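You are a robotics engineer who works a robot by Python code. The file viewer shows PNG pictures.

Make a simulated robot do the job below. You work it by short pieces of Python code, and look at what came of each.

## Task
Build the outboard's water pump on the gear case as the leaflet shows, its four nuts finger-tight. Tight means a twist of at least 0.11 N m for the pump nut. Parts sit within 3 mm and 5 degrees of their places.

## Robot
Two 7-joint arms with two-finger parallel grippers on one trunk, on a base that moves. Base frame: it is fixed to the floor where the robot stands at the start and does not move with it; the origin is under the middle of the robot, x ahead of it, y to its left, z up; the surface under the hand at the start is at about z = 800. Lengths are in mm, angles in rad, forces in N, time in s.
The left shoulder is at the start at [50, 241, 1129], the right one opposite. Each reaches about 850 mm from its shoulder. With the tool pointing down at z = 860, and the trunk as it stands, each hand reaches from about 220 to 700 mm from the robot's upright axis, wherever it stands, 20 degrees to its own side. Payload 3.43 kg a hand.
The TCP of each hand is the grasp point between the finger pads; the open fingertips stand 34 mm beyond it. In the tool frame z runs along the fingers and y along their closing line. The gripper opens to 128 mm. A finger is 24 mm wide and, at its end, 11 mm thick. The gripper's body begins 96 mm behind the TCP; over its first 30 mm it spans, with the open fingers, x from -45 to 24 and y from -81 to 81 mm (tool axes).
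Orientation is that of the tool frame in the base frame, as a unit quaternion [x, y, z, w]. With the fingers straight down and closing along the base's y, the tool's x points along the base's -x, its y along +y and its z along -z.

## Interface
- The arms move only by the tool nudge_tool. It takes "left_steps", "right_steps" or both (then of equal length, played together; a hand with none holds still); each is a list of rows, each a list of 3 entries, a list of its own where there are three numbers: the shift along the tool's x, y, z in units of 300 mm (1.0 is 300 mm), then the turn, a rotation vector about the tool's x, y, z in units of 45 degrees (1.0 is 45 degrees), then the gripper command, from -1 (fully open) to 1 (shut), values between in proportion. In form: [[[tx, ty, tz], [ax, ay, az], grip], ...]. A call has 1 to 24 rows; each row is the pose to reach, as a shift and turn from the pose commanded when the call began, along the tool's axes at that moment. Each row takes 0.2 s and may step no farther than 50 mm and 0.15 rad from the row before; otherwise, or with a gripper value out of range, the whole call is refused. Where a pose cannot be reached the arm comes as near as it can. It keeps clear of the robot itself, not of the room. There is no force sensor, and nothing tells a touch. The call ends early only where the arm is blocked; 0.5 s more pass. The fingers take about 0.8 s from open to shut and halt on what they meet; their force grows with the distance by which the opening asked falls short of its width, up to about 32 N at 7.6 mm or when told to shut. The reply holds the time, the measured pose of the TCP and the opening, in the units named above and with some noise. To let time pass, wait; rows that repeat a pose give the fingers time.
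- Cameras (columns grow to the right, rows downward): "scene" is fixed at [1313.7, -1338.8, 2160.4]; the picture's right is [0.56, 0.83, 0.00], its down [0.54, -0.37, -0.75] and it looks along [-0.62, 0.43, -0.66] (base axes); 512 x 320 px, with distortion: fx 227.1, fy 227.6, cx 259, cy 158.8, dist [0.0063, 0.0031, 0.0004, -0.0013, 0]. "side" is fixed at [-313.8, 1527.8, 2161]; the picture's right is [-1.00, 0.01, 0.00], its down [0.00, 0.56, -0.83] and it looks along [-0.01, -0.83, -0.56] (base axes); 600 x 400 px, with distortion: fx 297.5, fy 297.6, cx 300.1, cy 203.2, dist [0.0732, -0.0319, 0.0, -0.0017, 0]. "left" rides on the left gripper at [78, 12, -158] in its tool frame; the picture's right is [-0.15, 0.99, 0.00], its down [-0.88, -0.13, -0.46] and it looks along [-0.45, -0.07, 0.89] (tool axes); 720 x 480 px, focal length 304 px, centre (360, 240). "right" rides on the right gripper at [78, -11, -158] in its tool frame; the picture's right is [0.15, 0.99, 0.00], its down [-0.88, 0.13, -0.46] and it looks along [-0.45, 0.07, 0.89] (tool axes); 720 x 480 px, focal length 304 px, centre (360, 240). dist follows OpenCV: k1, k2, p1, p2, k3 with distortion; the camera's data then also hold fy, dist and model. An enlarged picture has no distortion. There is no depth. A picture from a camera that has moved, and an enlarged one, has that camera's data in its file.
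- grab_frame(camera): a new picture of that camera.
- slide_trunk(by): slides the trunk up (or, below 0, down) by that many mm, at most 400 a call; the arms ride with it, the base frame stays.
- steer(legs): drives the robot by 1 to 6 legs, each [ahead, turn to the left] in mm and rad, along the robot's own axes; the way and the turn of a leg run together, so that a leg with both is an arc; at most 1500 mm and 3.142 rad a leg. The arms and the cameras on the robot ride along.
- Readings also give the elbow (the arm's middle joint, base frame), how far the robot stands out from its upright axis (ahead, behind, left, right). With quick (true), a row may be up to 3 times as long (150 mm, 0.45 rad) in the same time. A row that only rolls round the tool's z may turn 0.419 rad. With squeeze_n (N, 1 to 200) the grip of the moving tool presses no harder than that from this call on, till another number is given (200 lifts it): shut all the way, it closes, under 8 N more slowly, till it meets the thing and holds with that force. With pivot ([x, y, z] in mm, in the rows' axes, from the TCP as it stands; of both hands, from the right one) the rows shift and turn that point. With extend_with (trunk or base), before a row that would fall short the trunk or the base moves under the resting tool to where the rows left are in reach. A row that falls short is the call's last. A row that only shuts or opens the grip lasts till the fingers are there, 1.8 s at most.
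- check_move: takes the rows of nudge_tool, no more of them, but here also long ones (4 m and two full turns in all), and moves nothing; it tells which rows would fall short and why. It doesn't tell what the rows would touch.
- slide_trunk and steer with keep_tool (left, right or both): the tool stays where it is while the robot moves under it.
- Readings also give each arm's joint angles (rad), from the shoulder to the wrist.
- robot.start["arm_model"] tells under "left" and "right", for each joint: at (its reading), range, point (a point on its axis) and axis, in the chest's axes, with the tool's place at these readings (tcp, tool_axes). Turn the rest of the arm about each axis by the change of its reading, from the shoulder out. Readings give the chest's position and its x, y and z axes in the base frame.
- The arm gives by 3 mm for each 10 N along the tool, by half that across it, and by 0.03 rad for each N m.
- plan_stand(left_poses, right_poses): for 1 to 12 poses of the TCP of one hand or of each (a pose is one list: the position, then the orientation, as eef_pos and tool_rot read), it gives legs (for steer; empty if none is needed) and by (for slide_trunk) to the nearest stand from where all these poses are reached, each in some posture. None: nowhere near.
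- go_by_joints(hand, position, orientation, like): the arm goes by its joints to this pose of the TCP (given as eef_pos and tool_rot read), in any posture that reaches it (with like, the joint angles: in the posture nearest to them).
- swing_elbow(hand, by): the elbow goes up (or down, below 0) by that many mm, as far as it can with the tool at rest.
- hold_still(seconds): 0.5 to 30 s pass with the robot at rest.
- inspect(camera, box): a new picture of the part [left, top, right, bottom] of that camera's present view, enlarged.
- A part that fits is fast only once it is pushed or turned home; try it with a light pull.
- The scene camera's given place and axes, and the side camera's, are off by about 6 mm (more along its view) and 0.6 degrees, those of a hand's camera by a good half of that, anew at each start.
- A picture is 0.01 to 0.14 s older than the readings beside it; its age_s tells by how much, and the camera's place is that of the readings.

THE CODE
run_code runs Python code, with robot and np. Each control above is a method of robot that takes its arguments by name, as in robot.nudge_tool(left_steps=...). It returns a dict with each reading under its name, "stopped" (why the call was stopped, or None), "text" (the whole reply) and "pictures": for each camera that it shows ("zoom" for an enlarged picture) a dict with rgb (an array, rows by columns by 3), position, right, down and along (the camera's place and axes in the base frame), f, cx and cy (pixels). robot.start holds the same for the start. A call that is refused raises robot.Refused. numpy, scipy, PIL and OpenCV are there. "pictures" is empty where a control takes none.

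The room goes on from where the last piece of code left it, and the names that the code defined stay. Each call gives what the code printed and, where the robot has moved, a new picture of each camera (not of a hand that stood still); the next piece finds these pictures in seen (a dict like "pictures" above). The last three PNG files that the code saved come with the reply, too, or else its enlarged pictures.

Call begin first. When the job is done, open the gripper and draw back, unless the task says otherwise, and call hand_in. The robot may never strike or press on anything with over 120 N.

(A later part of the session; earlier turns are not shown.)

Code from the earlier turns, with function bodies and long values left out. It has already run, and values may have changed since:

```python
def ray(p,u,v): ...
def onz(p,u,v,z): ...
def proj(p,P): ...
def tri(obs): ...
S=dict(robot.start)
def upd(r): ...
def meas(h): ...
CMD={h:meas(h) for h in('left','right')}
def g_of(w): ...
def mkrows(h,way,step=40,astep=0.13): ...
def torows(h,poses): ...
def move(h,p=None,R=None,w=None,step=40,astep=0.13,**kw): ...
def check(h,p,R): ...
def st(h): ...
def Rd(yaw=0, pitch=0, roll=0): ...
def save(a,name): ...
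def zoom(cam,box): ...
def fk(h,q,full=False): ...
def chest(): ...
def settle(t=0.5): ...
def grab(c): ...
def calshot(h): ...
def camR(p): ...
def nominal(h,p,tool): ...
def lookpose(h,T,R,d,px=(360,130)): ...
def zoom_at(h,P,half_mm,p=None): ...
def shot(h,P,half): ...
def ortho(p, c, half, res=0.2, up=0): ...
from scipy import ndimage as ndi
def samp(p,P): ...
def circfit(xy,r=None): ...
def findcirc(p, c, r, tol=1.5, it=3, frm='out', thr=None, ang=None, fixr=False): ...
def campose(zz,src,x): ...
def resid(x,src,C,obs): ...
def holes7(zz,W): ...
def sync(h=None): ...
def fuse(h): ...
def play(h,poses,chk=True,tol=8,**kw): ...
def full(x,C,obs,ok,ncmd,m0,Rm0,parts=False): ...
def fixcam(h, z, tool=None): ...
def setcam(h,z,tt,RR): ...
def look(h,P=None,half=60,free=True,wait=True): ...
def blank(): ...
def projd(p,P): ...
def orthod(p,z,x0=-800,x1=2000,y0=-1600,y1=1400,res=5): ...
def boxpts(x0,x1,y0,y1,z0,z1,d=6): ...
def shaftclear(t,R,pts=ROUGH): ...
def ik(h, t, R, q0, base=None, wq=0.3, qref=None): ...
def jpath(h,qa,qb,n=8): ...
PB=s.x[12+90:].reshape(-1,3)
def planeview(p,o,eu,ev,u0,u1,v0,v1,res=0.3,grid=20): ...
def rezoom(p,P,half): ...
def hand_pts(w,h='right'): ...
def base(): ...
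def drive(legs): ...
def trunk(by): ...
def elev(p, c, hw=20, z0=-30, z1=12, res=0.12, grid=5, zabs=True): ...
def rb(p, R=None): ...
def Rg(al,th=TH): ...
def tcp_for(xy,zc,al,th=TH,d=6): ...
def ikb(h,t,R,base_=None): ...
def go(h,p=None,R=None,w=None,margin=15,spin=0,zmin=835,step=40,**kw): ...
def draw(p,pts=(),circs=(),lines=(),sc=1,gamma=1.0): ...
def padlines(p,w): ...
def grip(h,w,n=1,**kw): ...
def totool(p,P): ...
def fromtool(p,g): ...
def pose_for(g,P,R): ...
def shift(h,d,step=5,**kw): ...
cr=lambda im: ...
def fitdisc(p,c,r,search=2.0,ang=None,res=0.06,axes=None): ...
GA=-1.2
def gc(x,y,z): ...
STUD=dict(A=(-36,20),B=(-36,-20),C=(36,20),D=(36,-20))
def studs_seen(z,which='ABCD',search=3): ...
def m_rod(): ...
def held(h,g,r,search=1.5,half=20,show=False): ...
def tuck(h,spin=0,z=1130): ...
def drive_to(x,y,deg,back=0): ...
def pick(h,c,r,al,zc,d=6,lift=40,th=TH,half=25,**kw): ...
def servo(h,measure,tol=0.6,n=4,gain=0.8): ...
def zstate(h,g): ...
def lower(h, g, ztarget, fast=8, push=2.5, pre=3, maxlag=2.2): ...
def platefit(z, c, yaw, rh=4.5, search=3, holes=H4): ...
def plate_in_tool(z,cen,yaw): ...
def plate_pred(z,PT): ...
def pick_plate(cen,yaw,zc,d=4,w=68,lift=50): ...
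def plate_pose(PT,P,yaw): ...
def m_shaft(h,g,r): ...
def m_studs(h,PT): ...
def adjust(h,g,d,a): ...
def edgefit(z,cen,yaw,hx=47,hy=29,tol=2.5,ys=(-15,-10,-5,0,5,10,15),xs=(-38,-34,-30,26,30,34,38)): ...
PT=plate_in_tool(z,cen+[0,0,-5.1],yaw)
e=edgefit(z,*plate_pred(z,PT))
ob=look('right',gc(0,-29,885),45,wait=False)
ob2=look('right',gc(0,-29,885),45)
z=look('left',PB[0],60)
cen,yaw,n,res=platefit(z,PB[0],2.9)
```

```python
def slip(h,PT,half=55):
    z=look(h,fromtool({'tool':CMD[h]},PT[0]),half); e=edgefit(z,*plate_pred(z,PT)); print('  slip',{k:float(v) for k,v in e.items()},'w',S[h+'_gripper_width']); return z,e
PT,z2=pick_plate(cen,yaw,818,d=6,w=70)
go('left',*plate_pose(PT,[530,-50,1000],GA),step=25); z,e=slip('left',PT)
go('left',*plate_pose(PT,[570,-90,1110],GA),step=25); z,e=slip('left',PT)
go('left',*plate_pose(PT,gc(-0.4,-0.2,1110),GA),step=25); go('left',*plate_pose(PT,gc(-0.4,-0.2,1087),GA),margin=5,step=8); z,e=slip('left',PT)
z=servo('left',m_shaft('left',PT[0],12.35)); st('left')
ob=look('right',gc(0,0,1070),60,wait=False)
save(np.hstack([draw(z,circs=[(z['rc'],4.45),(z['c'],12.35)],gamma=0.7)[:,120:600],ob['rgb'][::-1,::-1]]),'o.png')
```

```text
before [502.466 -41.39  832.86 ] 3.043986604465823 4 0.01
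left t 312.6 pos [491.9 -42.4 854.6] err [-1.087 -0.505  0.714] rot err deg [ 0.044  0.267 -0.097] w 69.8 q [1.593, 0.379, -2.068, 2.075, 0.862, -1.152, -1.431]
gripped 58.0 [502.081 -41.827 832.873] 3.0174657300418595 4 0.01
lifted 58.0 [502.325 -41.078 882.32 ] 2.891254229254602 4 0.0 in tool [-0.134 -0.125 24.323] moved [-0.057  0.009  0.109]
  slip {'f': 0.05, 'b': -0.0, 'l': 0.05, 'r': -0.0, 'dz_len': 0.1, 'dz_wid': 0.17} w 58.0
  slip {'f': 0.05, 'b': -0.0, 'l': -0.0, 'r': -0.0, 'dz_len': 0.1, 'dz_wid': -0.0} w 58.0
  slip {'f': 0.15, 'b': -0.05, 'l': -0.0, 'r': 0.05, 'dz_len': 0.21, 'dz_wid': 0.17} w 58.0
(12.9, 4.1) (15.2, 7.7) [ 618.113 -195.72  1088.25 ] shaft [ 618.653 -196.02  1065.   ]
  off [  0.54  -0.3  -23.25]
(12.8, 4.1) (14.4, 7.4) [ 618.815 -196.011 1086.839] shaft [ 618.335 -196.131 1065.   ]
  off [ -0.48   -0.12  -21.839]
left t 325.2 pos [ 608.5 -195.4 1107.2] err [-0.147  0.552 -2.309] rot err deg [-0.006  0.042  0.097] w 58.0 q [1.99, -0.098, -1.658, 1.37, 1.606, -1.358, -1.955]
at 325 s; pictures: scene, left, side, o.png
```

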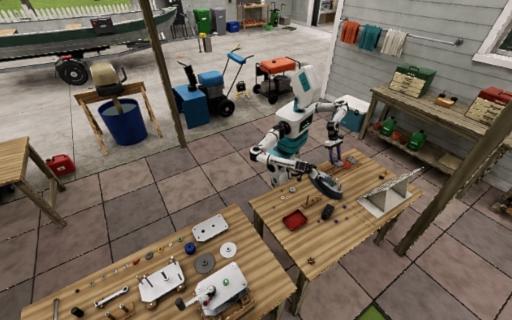

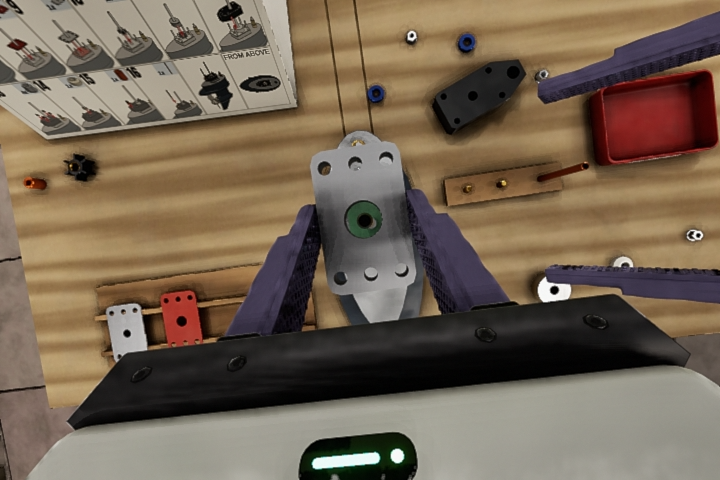

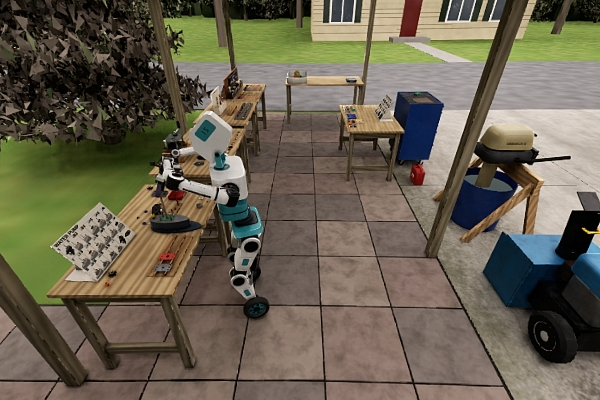

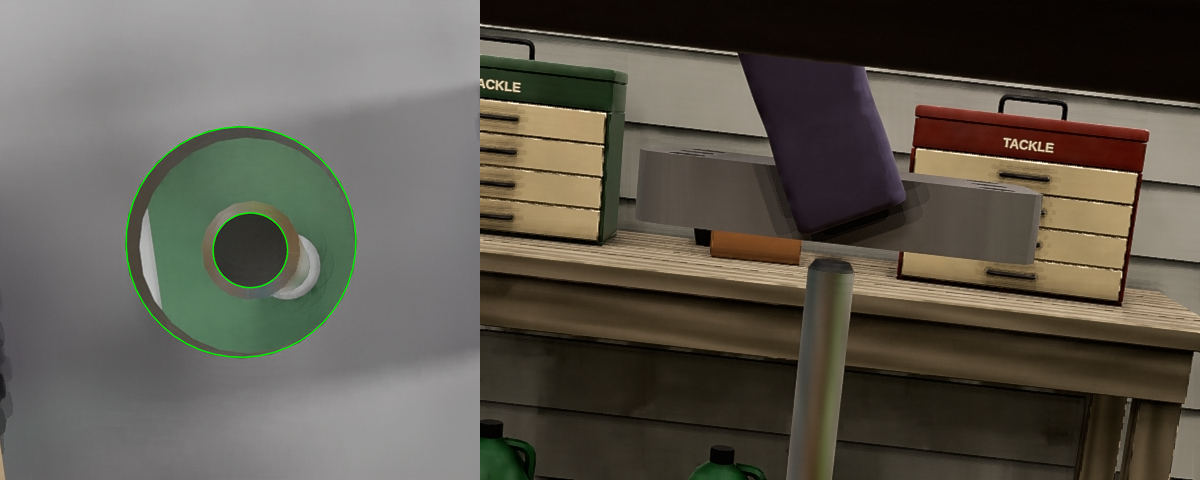

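```python
GA=-1.13
def m_top(h,g):
    # shaft's end against the held part's axis, for when the part is already far down the shaft
    def m():
        P=fromtool({'tool':CMD[h]},g); z=look(h,[P[0],P[1],1065],12); c=fromtool(z,g); rc=fitdisc(z,[c[0],c[1],1065],4.45,2.5,res=0.04); print('  part',c,'shaft',rc); z['c']=c; z['rc']=rc[0]
        return rc[0]-c,z
    return m
shift('left',[0,0,960.5-fromtool({'tool':CMD['left']},PT[0])[2]],step=10)
adjust('left',PT[0],[0,0],GA-plate_pred({'tool':CMD['left']},PT)[1])
z=servo('left',m_top('left',PT[0]),tol=0.5)
d,a,z=m_studs('left',PT); print(edgefit(z,*plate_pred(z,PT)))
ob=look('right',gc(0,0,940),55,wait=False)
save(np.hstack([draw(z,circs=z['circs'],gamma=0.7)[:,120:600],ob['rgb'][::-1,::-1]]),'o.png')
```

```text
part [ 619.082 -195.963  960.623] shaft (array([ 618.682, -195.363, 1065.   ]), 14.0, 8.1)
  off [ -0.4     0.6   104.377]
  part [ 618.983 -195.83   960.611] shaft (array([ 618.663, -195.15 , 1065.   ]), 14.0, 8.0)
  off [ -0.32    0.68  104.389]
  part [ 618.656 -195.728  960.308] shaft (array([ 618.776, -195.608, 1065.   ]), 13.7, 7.9)
  off [  0.12    0.12  104.692]
  plate [ 618.681 -195.797  960.269] -0.95 studs-holes [[2.0, 2.0], [0.2, -0.2], [-1.3, 2.0], [0.6, 0.4]] holes vs grip [[0.1, 0.0], [0.1, 0.0], [0.0, 0.0], [0.0, 0.0]] off [  0.36    1.02  -20.269] turn -0.13 scale 1.0266 stud centre [ 619.041 -194.777  940.   ]
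{'f': np.float64(0.05), 'b': np.float64(-0.05), 'l': np.float64(1.35), 'r': np.float64(0.05), 'dz_len': np.float64(-0.0), 'dz_wid': np.float64(4.61)}
at 332 s; pictures: scene, left, side, o.png
```

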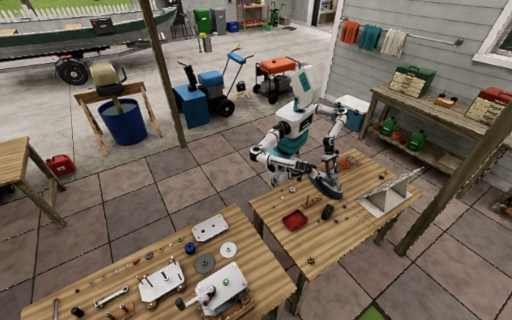

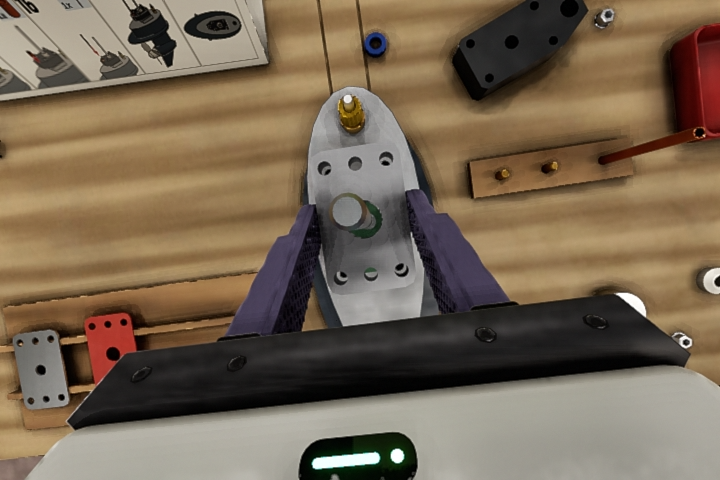

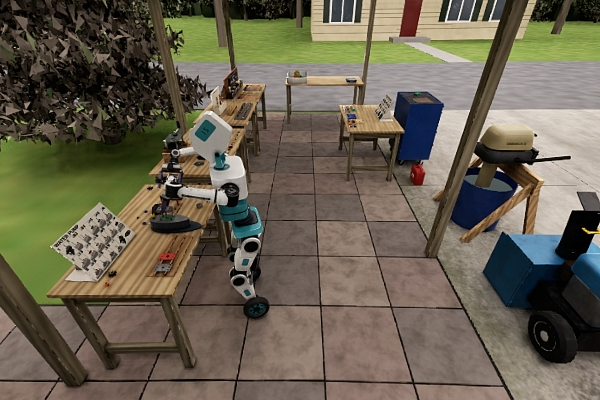

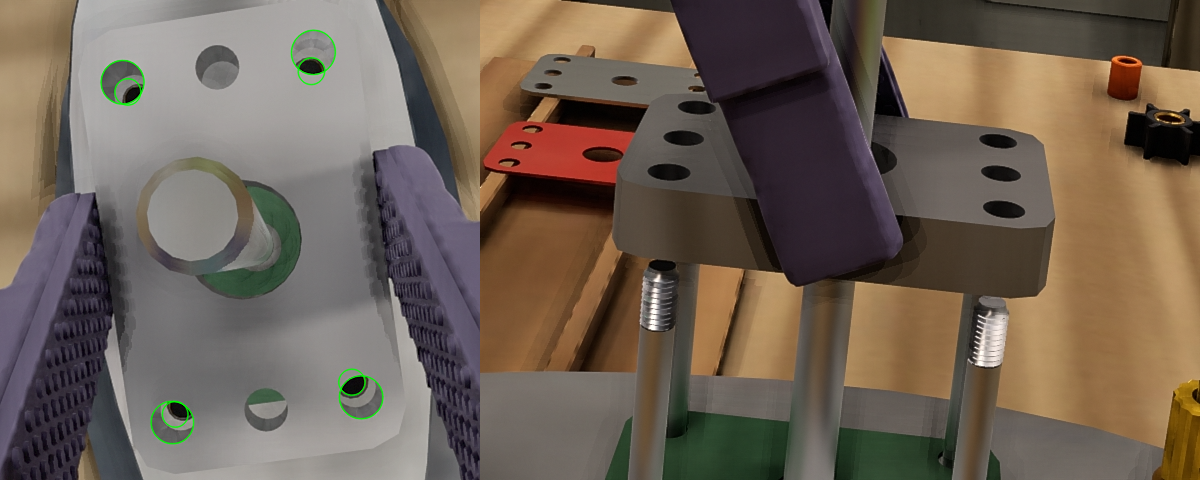

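```python
shift('left',[0.1,0,-10],step=2); zt,lag=zstate('left',PT[0]); z=look('left',fromtool({'tool':CMD['left']},PT[0]),50,free=False,wait=False); e=edgefit(z,*plate_pred(z,PT)); print(e)
assert lag<2.2 and abs(e['dz_len'])<2
zt=lower('left',PT[0],892.5,fast=5)
ob=look('right',gc(0,-29,890),45,wait=False)
save(ob['rgb'][::-1,::-1],'o.png')
```

```text
part z 949.7 tool-cmd [-0.818 -0.419 -0.701] w 58.0
{'f': np.float64(0.05), 'b': np.float64(-0.05), 'l': np.float64(-0.0), 'r': np.float64(-0.0), 'dz_len': np.float64(-0.0), 'dz_wid': np.float64(-0.0)}
  part z 896.6 tool-cmd [-0.467  0.948  1.089] w 58.0
  part z 894.9 tool-cmd [-0.751 -0.467  0.893] w 58.0
  part z 892.5 tool-cmd [-0.326 -0.658 -0.004] w 58.0
  part z 890.6 tool-cmd [-0.922 -0.034 -0.404] w 58.0
  part z 890.6 tool-cmd [-0.922 -0.034  1.096] w 58.0
  part z 891.2 tool-cmd [-0.733 -0.625  3.208] w 58.0
at 341 s; pictures: scene, left, side, o.png
```

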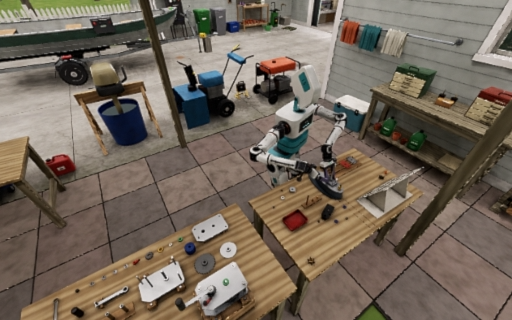

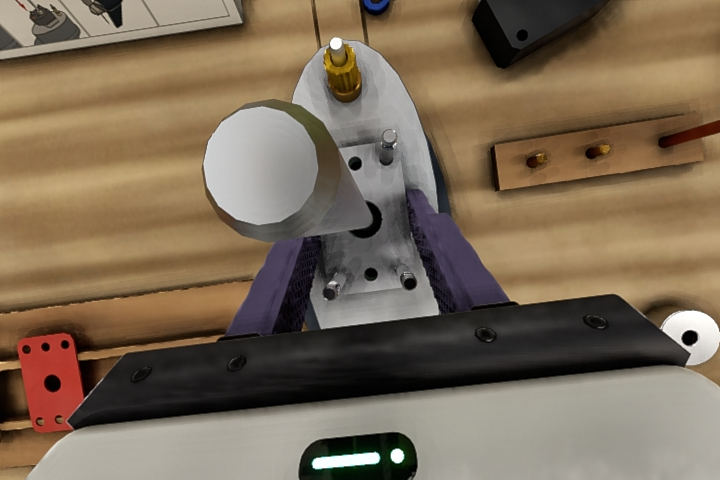

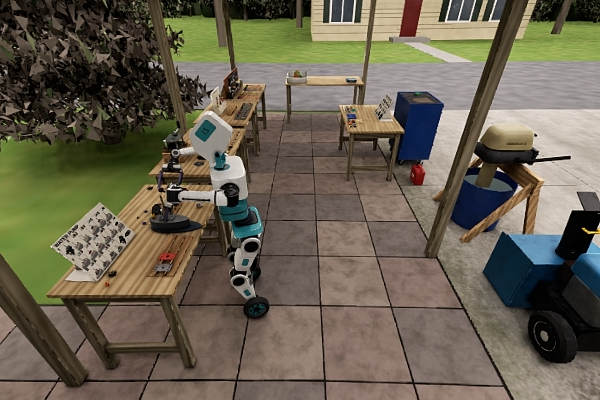

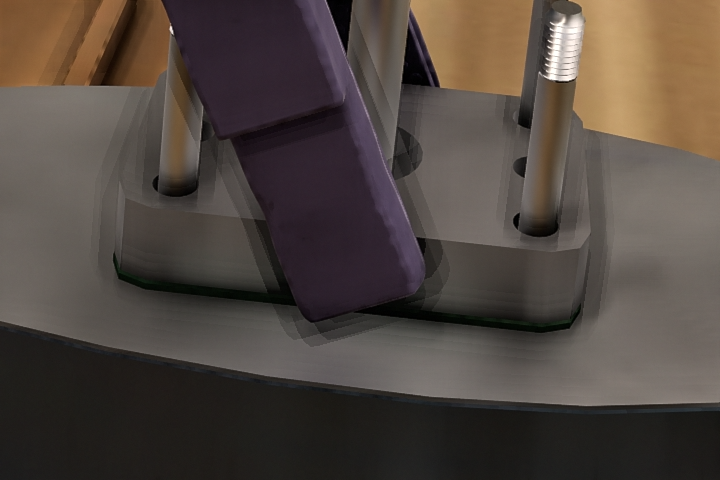

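```python
shift('left',[0,0,3]); grip('left',72); shift('left',[0,0,15],step=5)
go('left',CMD['left'][0]+[-30,0,60],margin=10); go('left',CMD['left'][0]+[-70,0,10],margin=10); go('left',[500,-60,1040],w=128)
go('left',[520,0,1060],Rd(-120,10))
R=Rd(-80,50); OBL=(lookpose('left',gc(0,0,905),R,380,(360,140)),R); print(OBL[0],ikb('left',*OBL)); go('left',*OBL)
go('right',[720,-400,1020],Rd(30,35)); go('right',[780,-390,940],Rd(20,48)); s1=look('right',[866,-383,805],25); s1b=rezoom(s1,[815,-236,805],25)
go('right',[760,-390,980],Rd(90,5)); go('right',*tcp_for((866,-383),860,0),w=38); s2=look('right',[866,-383,805],22); st('right')
save(np.hstack([s1['rgb'][::-1,::-1][:,120:600],s2['rgb'][:,120:600]]),'o.png')
```

```text
[ 589.661  -42.071 1060.141] [array([ 1.55,  0.63, -1.51,  1.47,  2.26, -1.07, -1.01])]
right t 360.5 pos [ 857.5 -382.9  896.7] err [0.865 0.138 0.655] rot err deg [-0.093  0.02  -0.013] w 37.7 q [1.508, 0.728, -1.822, 1.077, 1.363, -0.955, -2.379]
at 360 s; pictures: scene, right, left, side, o.png
```

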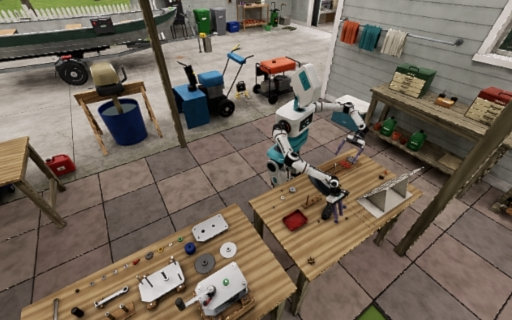

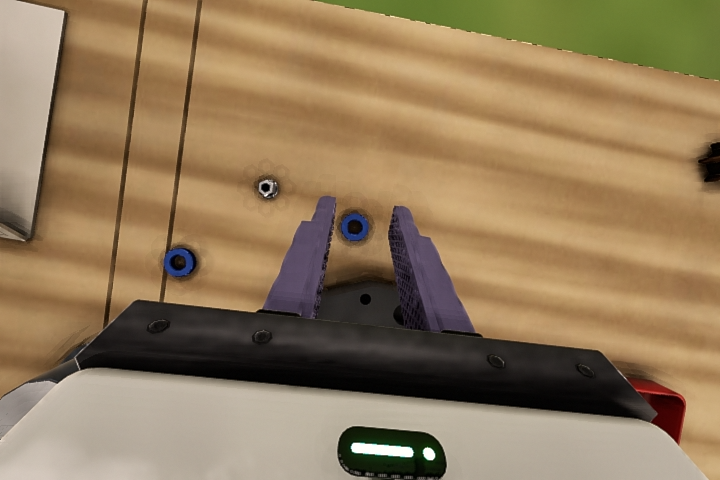

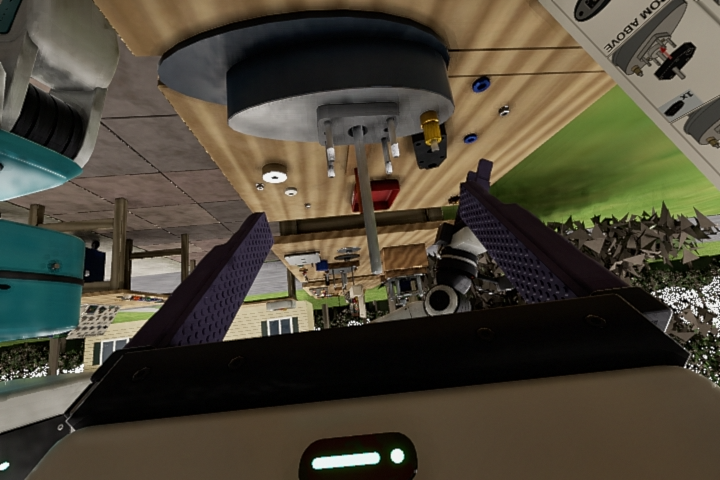

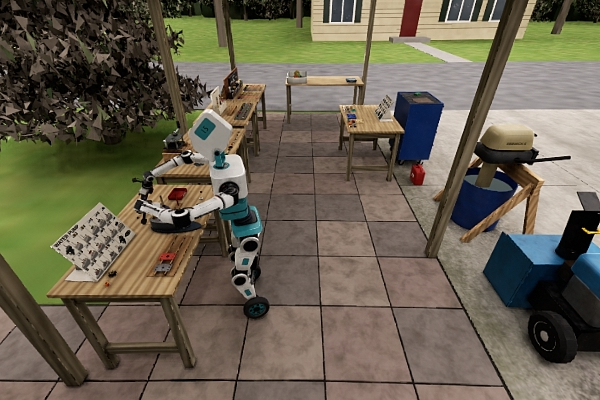

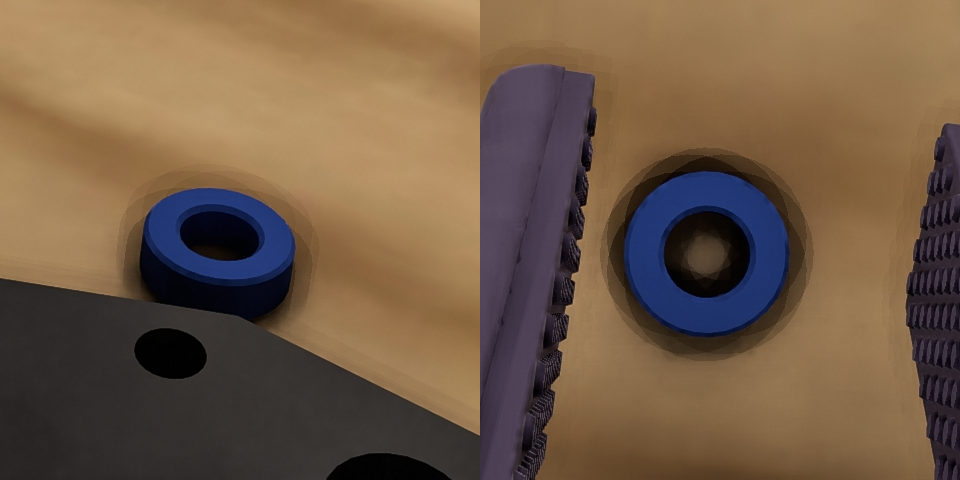

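```python
X,e=tri([(s1,720-(120+220),480-230),(s2,120+707-480,254)]); print(X,e)
c=fitdisc(s2,X,6.3,2)[0]
def radial(p,c,r0,r1):
    A=np.radians(np.arange(0,360,5)); D=np.stack([np.cos(A),np.sin(A),0*A],1); rr=np.arange(r0,r1,0.05)
    I=ndi.gaussian_filter1d(np.sqrt(samp(p,c+D[:,None]*rr[None,:,None])),2,axis=1,mode='nearest'); g=np.median(np.linalg.norm(np.gradient(I,axis=1),axis=2),0)*100
    return [(round(float(rr[j]),2),int(g[j])) for j in range(1,len(g)-1) if g[j]>g[j-1] and g[j]>=g[j+1] and g[j]>4]
print(c,radial(s2,c,4,14))
X1=onz(s1b,360,240,X[2]); f=fitdisc(s1b,[815,-236,X[2]],7.0,4); print(f)
save(np.hstack([elev(s1,X,18,-20,14,0.08),elev(s1b,f[0],18,-20,14,0.08)]),'o.png')
```

```text
[ 863.776 -380.708  807.711] [0.37, 0.37]
[ 863.836 -381.068  807.711] [(4.35, 8), (4.6, 6), (4.7, 6), (5.0, 5), (5.1, 5), (5.25, 5), (5.45, 4), (6.3, 108), (7.2, 30), (11.5, 37), (12.2, 60), (12.85, 5), (13.2, 5), (13.45, 6), (13.55, 6), (13.8, 5)]
(array([ 814.16 , -234.38 ,  807.711]), 10.7, 6.2)
at 360 s; pictures: o.png
```

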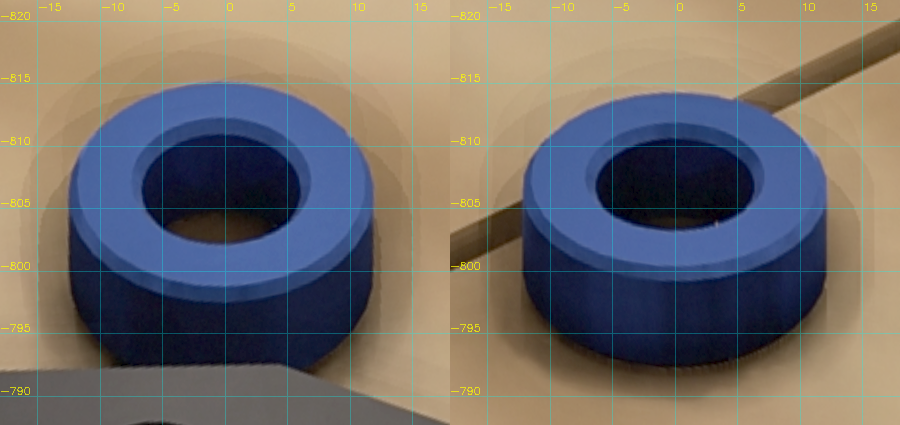

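```python
def studclear(t,R,pts,ztop=940):
    P=R.apply(pts)+t; out=[]
    for k in STUD:
        c=gc(*STUD[k],0); out.append(np.hypot(np.maximum(0,P[:,2]-ztop),np.maximum(0,np.linalg.norm(P[:,:2]-c[:2],axis=1)-4)).min())
    return np.round(out,1)
SH=gc(0,0,875)
for al in(GA,GA+90):
    for w in(24,29):
        t,R=tcp_for(SH,891,al,d=3); print(al,w,studclear(t,R,hand_pts(w)),shaftclear(t,R,hand_pts(w)),ikb('right',t,R),ikb('right',*tcp_for(SH,1075,al,d=3)))
RS=7.2; c[2]=808
go('right',*tcp_for(c,820,0,d=3),zmin=815); z=look('right',c,22); c=fitdisc(z,c,6.3,2)[0]; print(c)
GT,z1,z2=pick('right',c,6.3,0,801.5,d=3,lift=50)
save(np.hstack([z1['rgb'][:,120:600],z2['rgb'][:,120:600]]),'o.png')
```

```text
-1.13 24 [ 4.7  4.7 12.8 12.8] (6.0, 890.8) [array([ 1.52,  0.57, -1.75,  1.95,  1.02, -1.47, -1.37])] [array([ 1.96,  0.57, -1.65,  1.91,  1.48, -1.62, -1.51])]
-1.13 29 [ 4.7  4.7 12.8 12.8] (8.5, 890.8) [array([ 1.52,  0.57, -1.75,  1.95,  1.02, -1.47, -1.37])] [array([ 1.96,  0.57, -1.65,  1.91,  1.48, -1.62, -1.51])]
88.87 24 [8. 3. 8. 3.] (6.0, 890.8) [array([ 1.59,  0.84, -1.83,  1.78,  1.71, -0.92,  2.74])] [array([ 2.26,  0.75, -2.14,  1.74,  2.25, -1.05,  2.62])]
88.87 29 [5.5 0.5 5.5 0.5] (8.5, 890.8) [array([ 1.59,  0.84, -1.83,  1.78,  1.71, -0.92,  2.74])] [array([ 2.26,  0.75, -2.14,  1.74,  2.25, -1.05,  2.62])]
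[ 863.296 -379.928  808.   ]
right t 363.4 pos [ 856.4 -380.1  838. ] err [-0.403 -0.172  0.614] rot err deg [-0.112  0.042 -0.025] w 37.7 q [1.449, 0.668, -1.902, 0.99, 1.395, -0.84, -2.37]
gripped w 22.8 (array([ 863.536, -380.588,  808.   ]), 11.3, 4.5) in tool [-6.322 -0.192 29.339]
lifted w 22.8 (18.1, 5.6) moved [-0.    -0.36  -0.001]
at 367 s; pictures: scene, right, side, o.png
```

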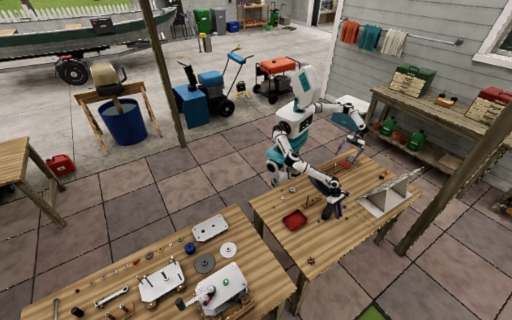

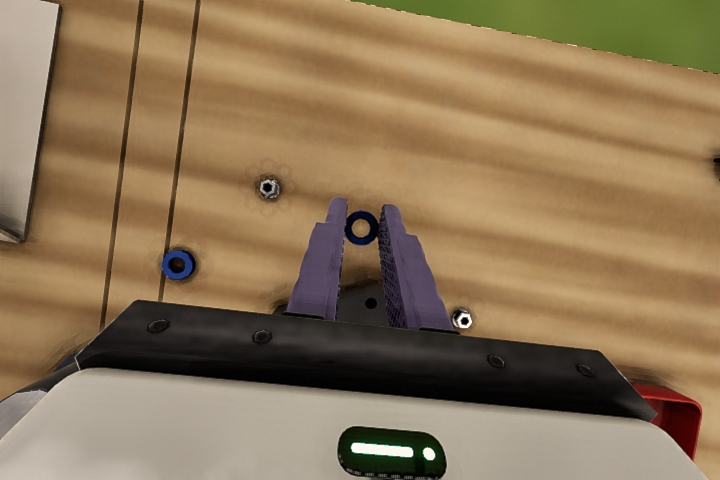

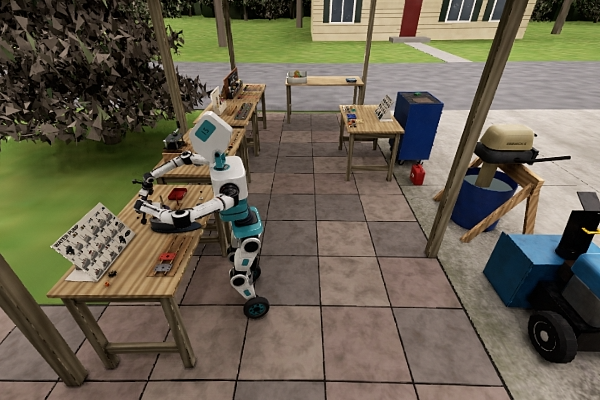

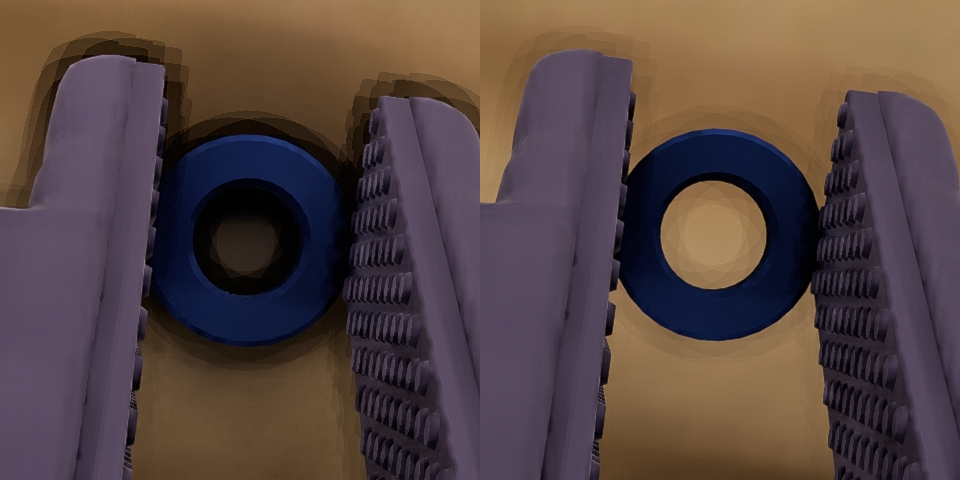

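```python
GT=np.array([-6.32,-0.08,29.34])
def m_ring(h,g,r,ztop=1065,rt=4.45,below=0):
    # the target's end against the held ring's axis (known from the grip)
    def m():
        z=look(h,fromtool({'tool':CMD[h]},g),20); c=fromtool(z,g); cf=fitdisc(z,c-[0,0,below],r,1.2); rc=fitdisc(z,[c[0],c[1],ztop],rt,2.2); print('  part',c,'ring fit',(cf[0]-c)[:2],cf[1:],'target',rc); z['c']=c; z['rc']=rc[0]
        return rc[0]-c,z
    return m
def obs(h,P,half):
    return look(h,P,half,wait=False)['rgb'][::-1,::-1]
RA=Rg(GA)
go('right',[780,-350,1000],RA,step=25); go('right',*pose_for(GT,gc(30,-60,1105),RA),step=25); go('right',*pose_for(GT,gc(0,0,1105),RA),step=25)
go('right',*pose_for(GT,gc(0,0,1078),RA),margin=5,step=8)
z=servo('right',m_ring('right',GT,6.3,below=4))
save(np.hstack([draw(z,circs=[(z['rc'],4.45),(z['c'],7.2),(z['c']-[0,0,.8],12.15)],gamma=0.7)[:,120:600],obs('left',gc(0,0,1070),30)]),'o.png')
```

```text
part [ 618.973 -195.814 1077.573] ring fit [0.   0.12] (23.3, 3.0) target (array([ 618.853, -195.994, 1065.   ]), 16.2, 3.0)
  off [ -0.12   -0.18  -12.573]
at 373 s; pictures: scene, right, side, o.png
```

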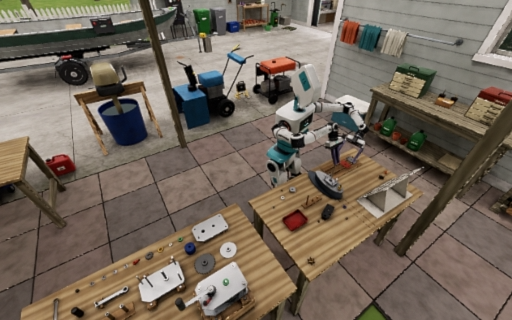

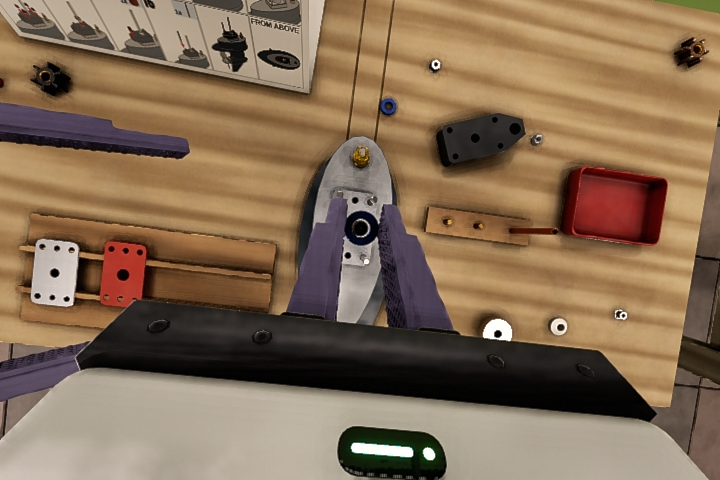

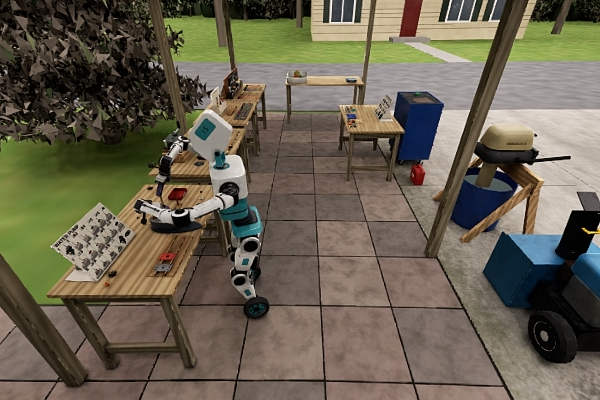

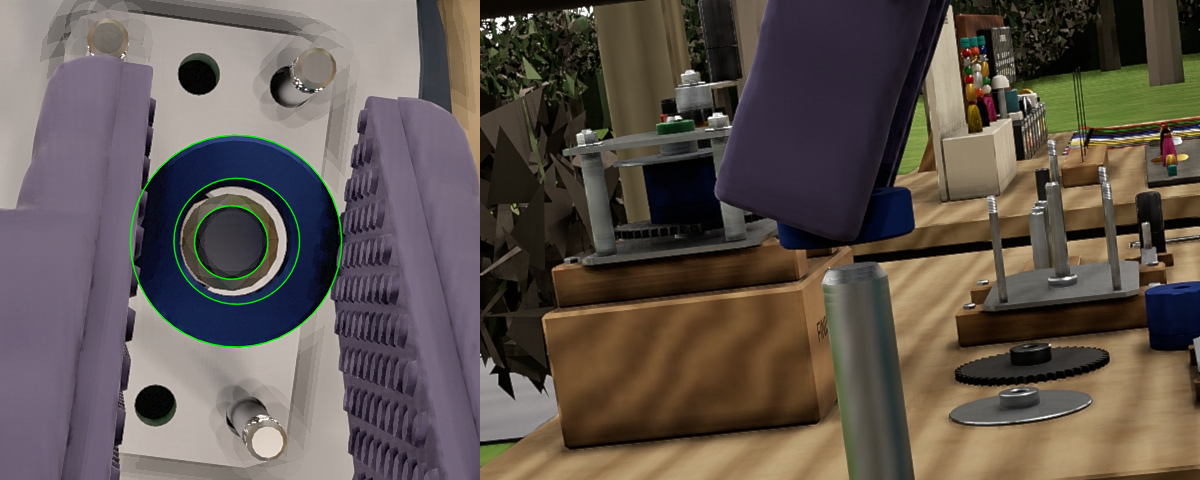

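```python
def down_to(h,g,zs,step=6,maxlag=2.5):
    for zt_ in zs:
        shift(h,[0,0,zt_-fromtool({'tool':CMD[h]},g)[2]],step=step); zt,lag=zstate(h,g)
        if lag>maxlag: raise RuntimeError('resistance')
down_to('right',GT,[1058],step=2); o1=obs('left',gc(0,0,1060),25)
down_to('right',GT,[1000,950,904],step=6)
z=servo('right',m_top('right',GT),tol=0.9,n=2)
save(np.hstack([o1[:,120:600],obs('left',gc(0,0,905),35)]),'o.png')
```

```text
part z 1056.6 tool-cmd [-0.224 -1.196 -1.388] w 22.8
  part z 999.4 tool-cmd [-1.181 -1.16  -0.632] w 22.8
  part z 950.2 tool-cmd [-0.387 -0.823  0.262] w 22.8
  part z 903.2 tool-cmd [ 0.646 -0.745 -0.839] w 22.8
  part [ 619.424 -196.242  903.597] shaft (array([ 618.744, -196.762, 1065.   ]), 16.5, 9.5)
  off [ -0.68   -0.52  161.403]
at 384 s; pictures: scene, right, side, o.png
```

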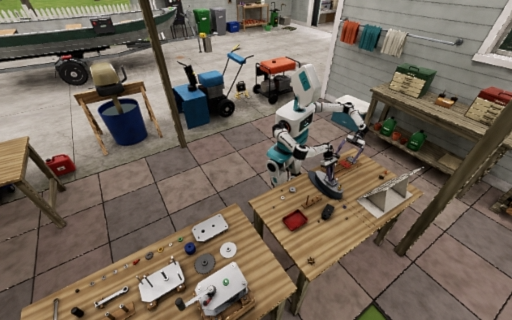

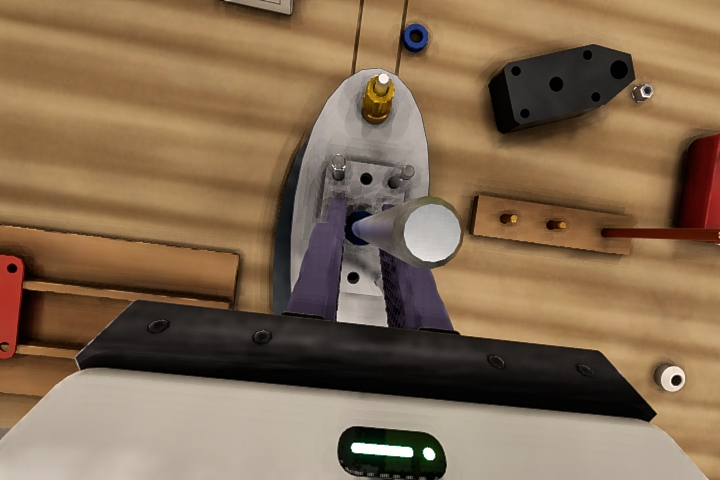

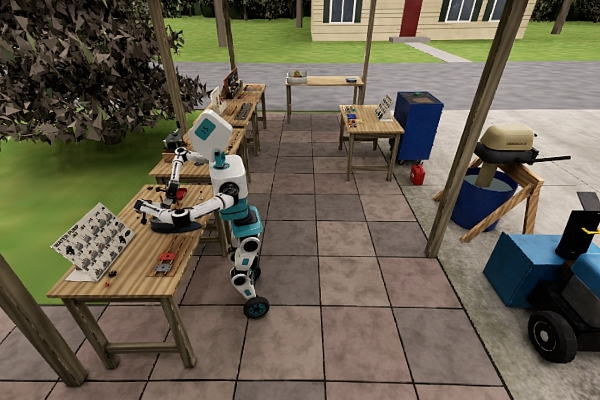

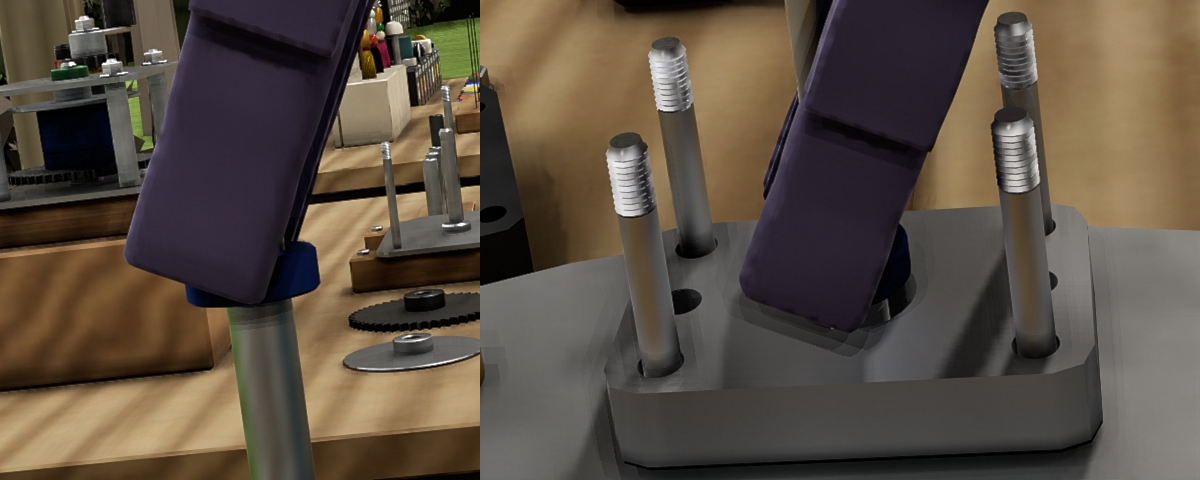

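```python
shift('right',[-0.4,-0.5,0],chk=False)
zt=lower('right',GT,897,push=2.0,pre=2)
shift('right',[0,0,1.2],chk=False); grip('right',30); settle(); shift('right',[0,0,25],step=5)
a=obs('left',gc(0,0,893),25)
z=look('right',gc(0,0,893),30)
save(np.hstack([(255*(a/255.)**0.6).astype(np.uint8),draw(z,gamma=0.6)[:,120:600]]),'o.png')
```

```text
part z 899.7 tool-cmd [-0.183 -1.394  0.712] w 22.8
  part z 898.6 tool-cmd [-0.492 -0.264  1.046] w 22.8
  part z 898.5 tool-cmd [-0.499 -0.292  2.538] w 22.8
at 391 s; pictures: scene, right, side, o.png
```

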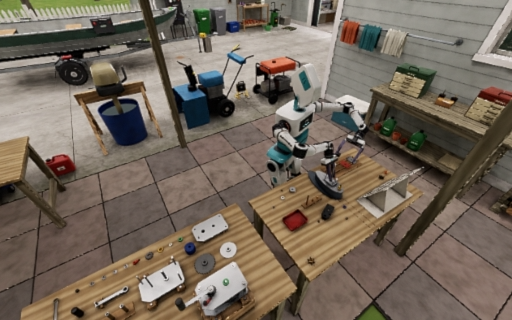

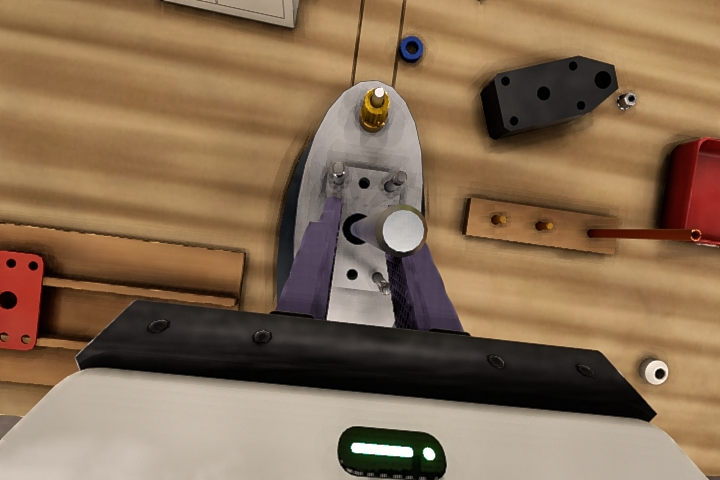

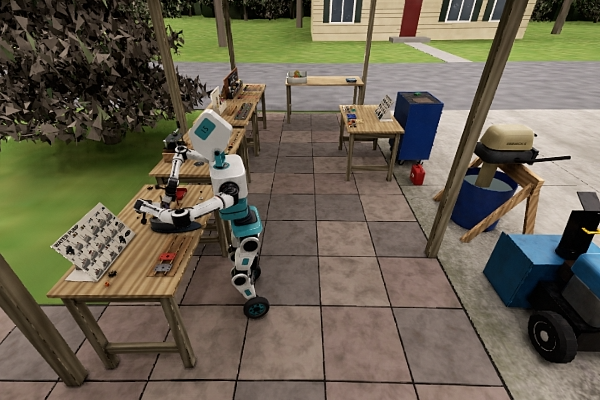

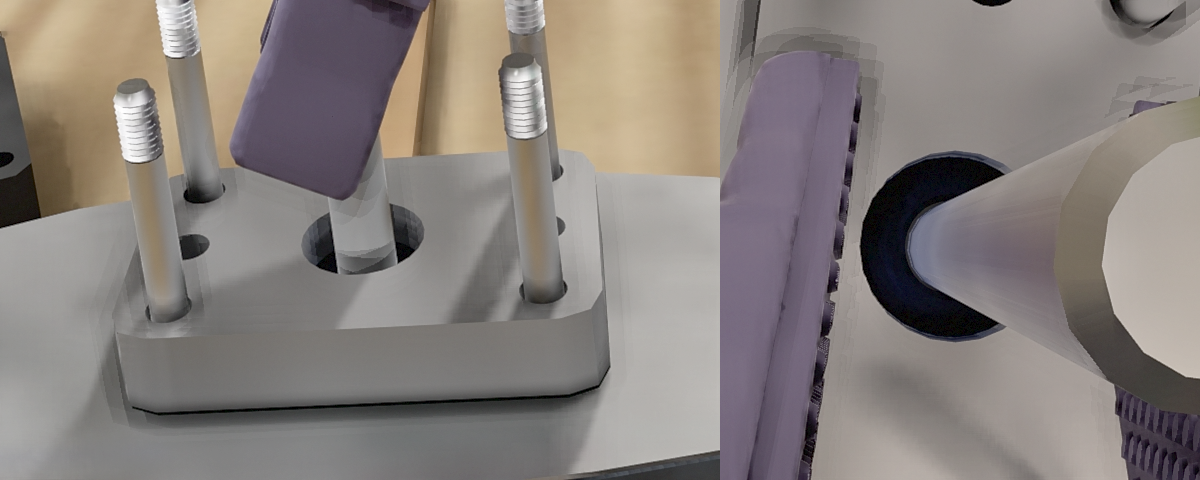

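```python
def leave_shaft(h,zc=965):
    # straight up until the fingers' corners are over the studs, then aft until they are free of the shaft
    p,R=CMD[h]; corner=R.apply([-12,0,34])+p
    if corner[2]<zc: shift(h,[0,0,zc-corner[2]],step=10)
    a=R.apply([0,0,1.]); a[2]=0; a/=np.linalg.norm(a); shift(h,-55*a,step=20)
leave_shaft('right'); go('right',[570,-330,1020]); go('right',[770,-330,990],Rg(30)); c=np.array([814.2,-234.4,808])
go('right',*tcp_for(c,900,30,d=3),w=38); go('right',*tcp_for(c,820,30,d=3),zmin=815,step=20); z=look('right',c,22); c=fitdisc(z,c,6.3,2.5)[0]; print(c)
GT,z1,z2=pick('right',c,6.3,30,801.5,d=3,lift=60); GT[1]=-0.08
go('right',[810,-300,1000],step=25); go('right',*pose_for(GT,gc(60,-60,1105),RA),step=25); go('right',*pose_for(GT,gc(0,0,1105),RA),step=25)
go('right',*pose_for(GT,gc(0,0,1078),RA),margin=5,step=8)
z=servo('right',m_ring('right',GT,6.3,below=4))
save(np.hstack([draw(z,circs=[(z['rc'],4.45),(z['c'],7.2),(z['c']-[0,0,.8],12.15)],gamma=0.7)[:,120:600],obs('left',gc(0,0,1070),30)]),'o.png')
```

```text
[ 814.8  -234.76  808.  ]
right t 400.8 pos [ 807.6 -237.5  837.6] err [-1.577  0.507  0.214] rot err deg [-0.148  0.083  0.017] w 37.8 q [1.445, 0.548, -1.902, 1.112, 1.456, -0.766, -2.702]
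gripped w 22.9 (array([ 813.96, -234.22,  808.  ]), 12.3, 5.1) in tool [-6.114 -0.189 29.742]
lifted w 22.9 (19.7, 6.2) moved [-0.012 -0.216 -0.006]
  part [ 618.41  -195.682 1077.765] ring fit [0.   0.06] (23.3, 3.1) target (array([ 618.05 , -196.102, 1065.   ]), 16.1, 3.0)
  off [ -0.36   -0.42  -12.765]
at 410 s; pictures: scene, right, side, o.png
```

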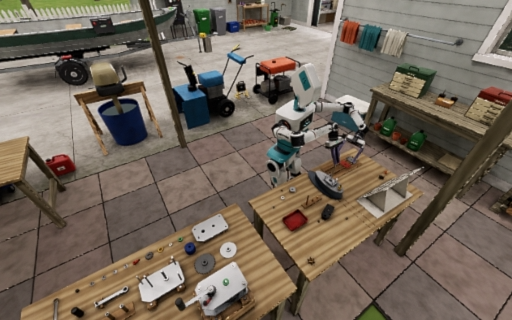

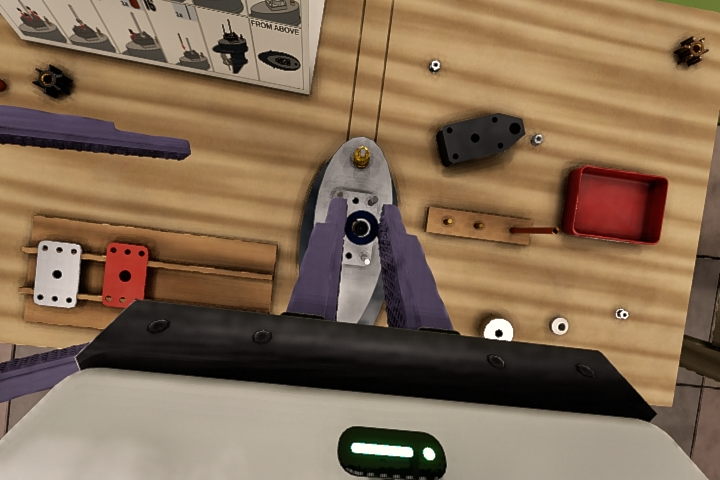

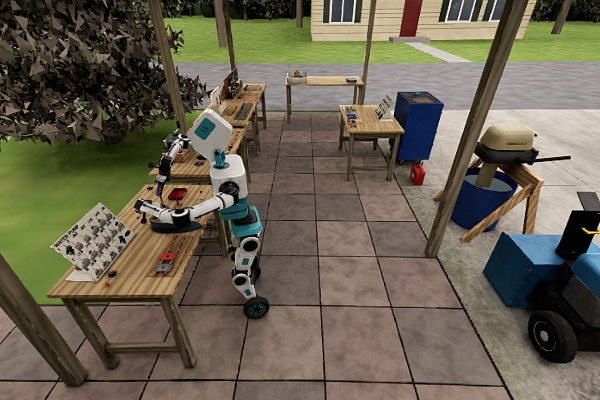

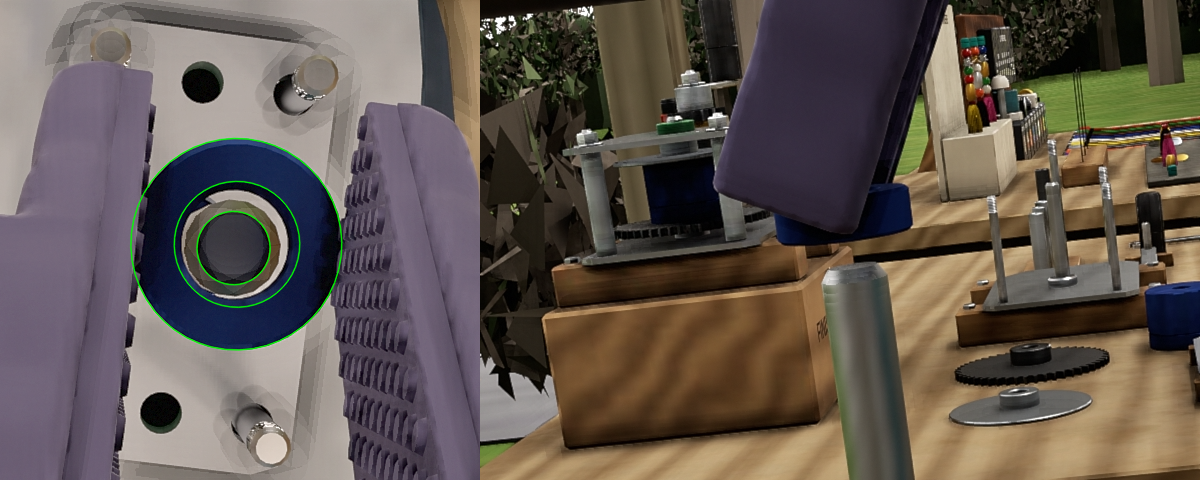

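```python
shift('right',[-0.1,-0.3,-20],step=2); zt,lag=zstate('right',GT); assert lag<2.5
down_to('right',GT,[1000,950,904],step=6)
z=servo('right',m_top('right',GT),tol=0.9,n=2)
zt=lower('right',GT,897.5,push=2.0,pre=2)
shift('right',[0,0,1.2],chk=False); grip('right',30); settle(); shift('right',[0,0,25],step=5)
a=obs('left',gc(0,0,893),25)
z=look('right',gc(0,0,893),30)
save(np.hstack([(255*(a/255.)**0.6).astype(np.uint8),draw(z,gamma=0.6)[:,120:600]]),'o.png')
```

```text
part z 1057.8 tool-cmd [ 0.087  0.38  -0.147] w 22.9
  part z 999.7 tool-cmd [ 0.097 -0.094 -0.287] w 22.9
  part z 948.8 tool-cmd [ 0.265  0.228 -1.235] w 22.9
  part z 902.9 tool-cmd [ 0.429  0.404 -1.143] w 22.9
  part [ 618.984 -195.824  903.233] shaft (array([ 618.744, -196.504, 1065.   ]), 15.1, 9.1)
  off [ -0.24   -0.68  161.767]
  part z 898.8 tool-cmd [-0.975  0.679 -0.733] w 22.9
  part z 898.1 tool-cmd [-0.361 -0.45   0.074] w 22.9
  part z 898.0 tool-cmd [-0.379 -0.533  1.473] w 22.9
  part z 898.0 tool-cmd [-0.45  -0.516  2.971] w 22.9
at 429 s; pictures: scene, right, side, o.png
```

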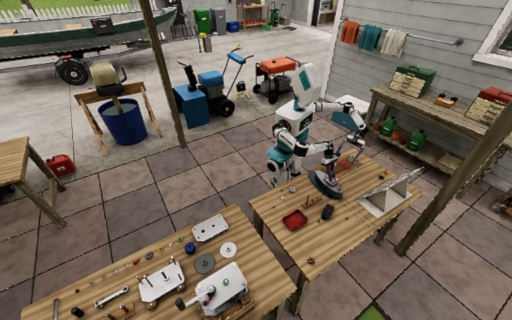

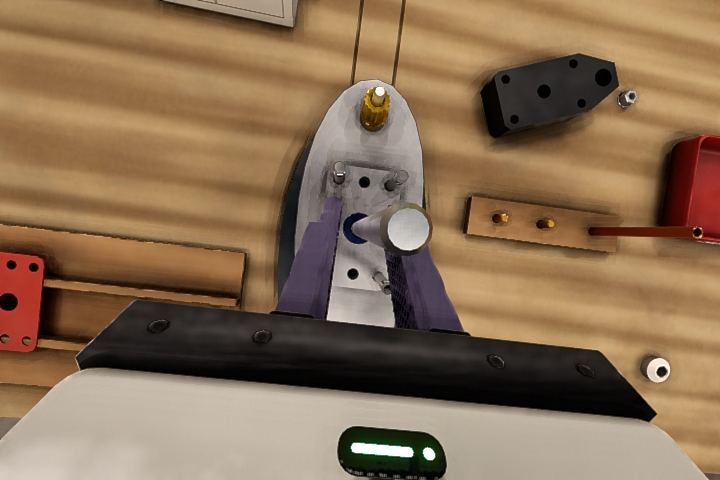

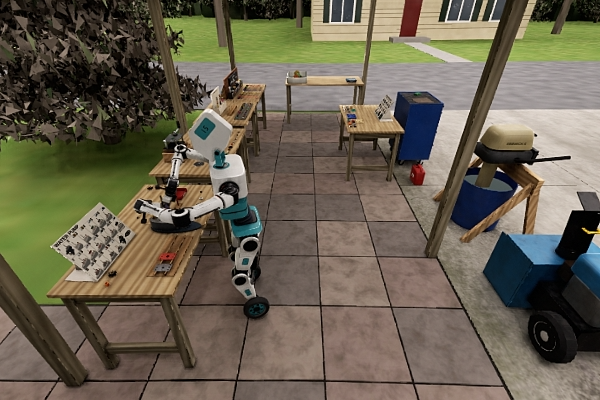

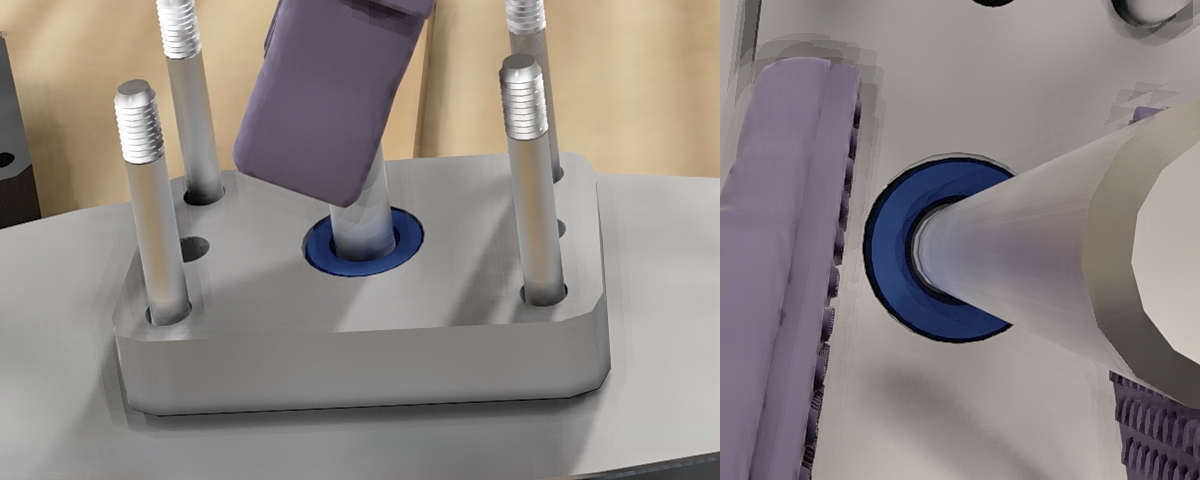

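```python
leave_shaft('right'); go('right',[580,-330,1000]); 
go('right',*tcp_for((646,-372),900,0,th=12),w=30); dw=look('right',[646,-372,822],45)
go('right',[600,-372,930],Rg(0,-10)); dw2=look('right',[646,-372,822],45)
save(np.hstack([dw['rgb'],dw2['rgb']]),'o.png')
```

```text
at 436 s; pictures: scene, right, side, o.png
```

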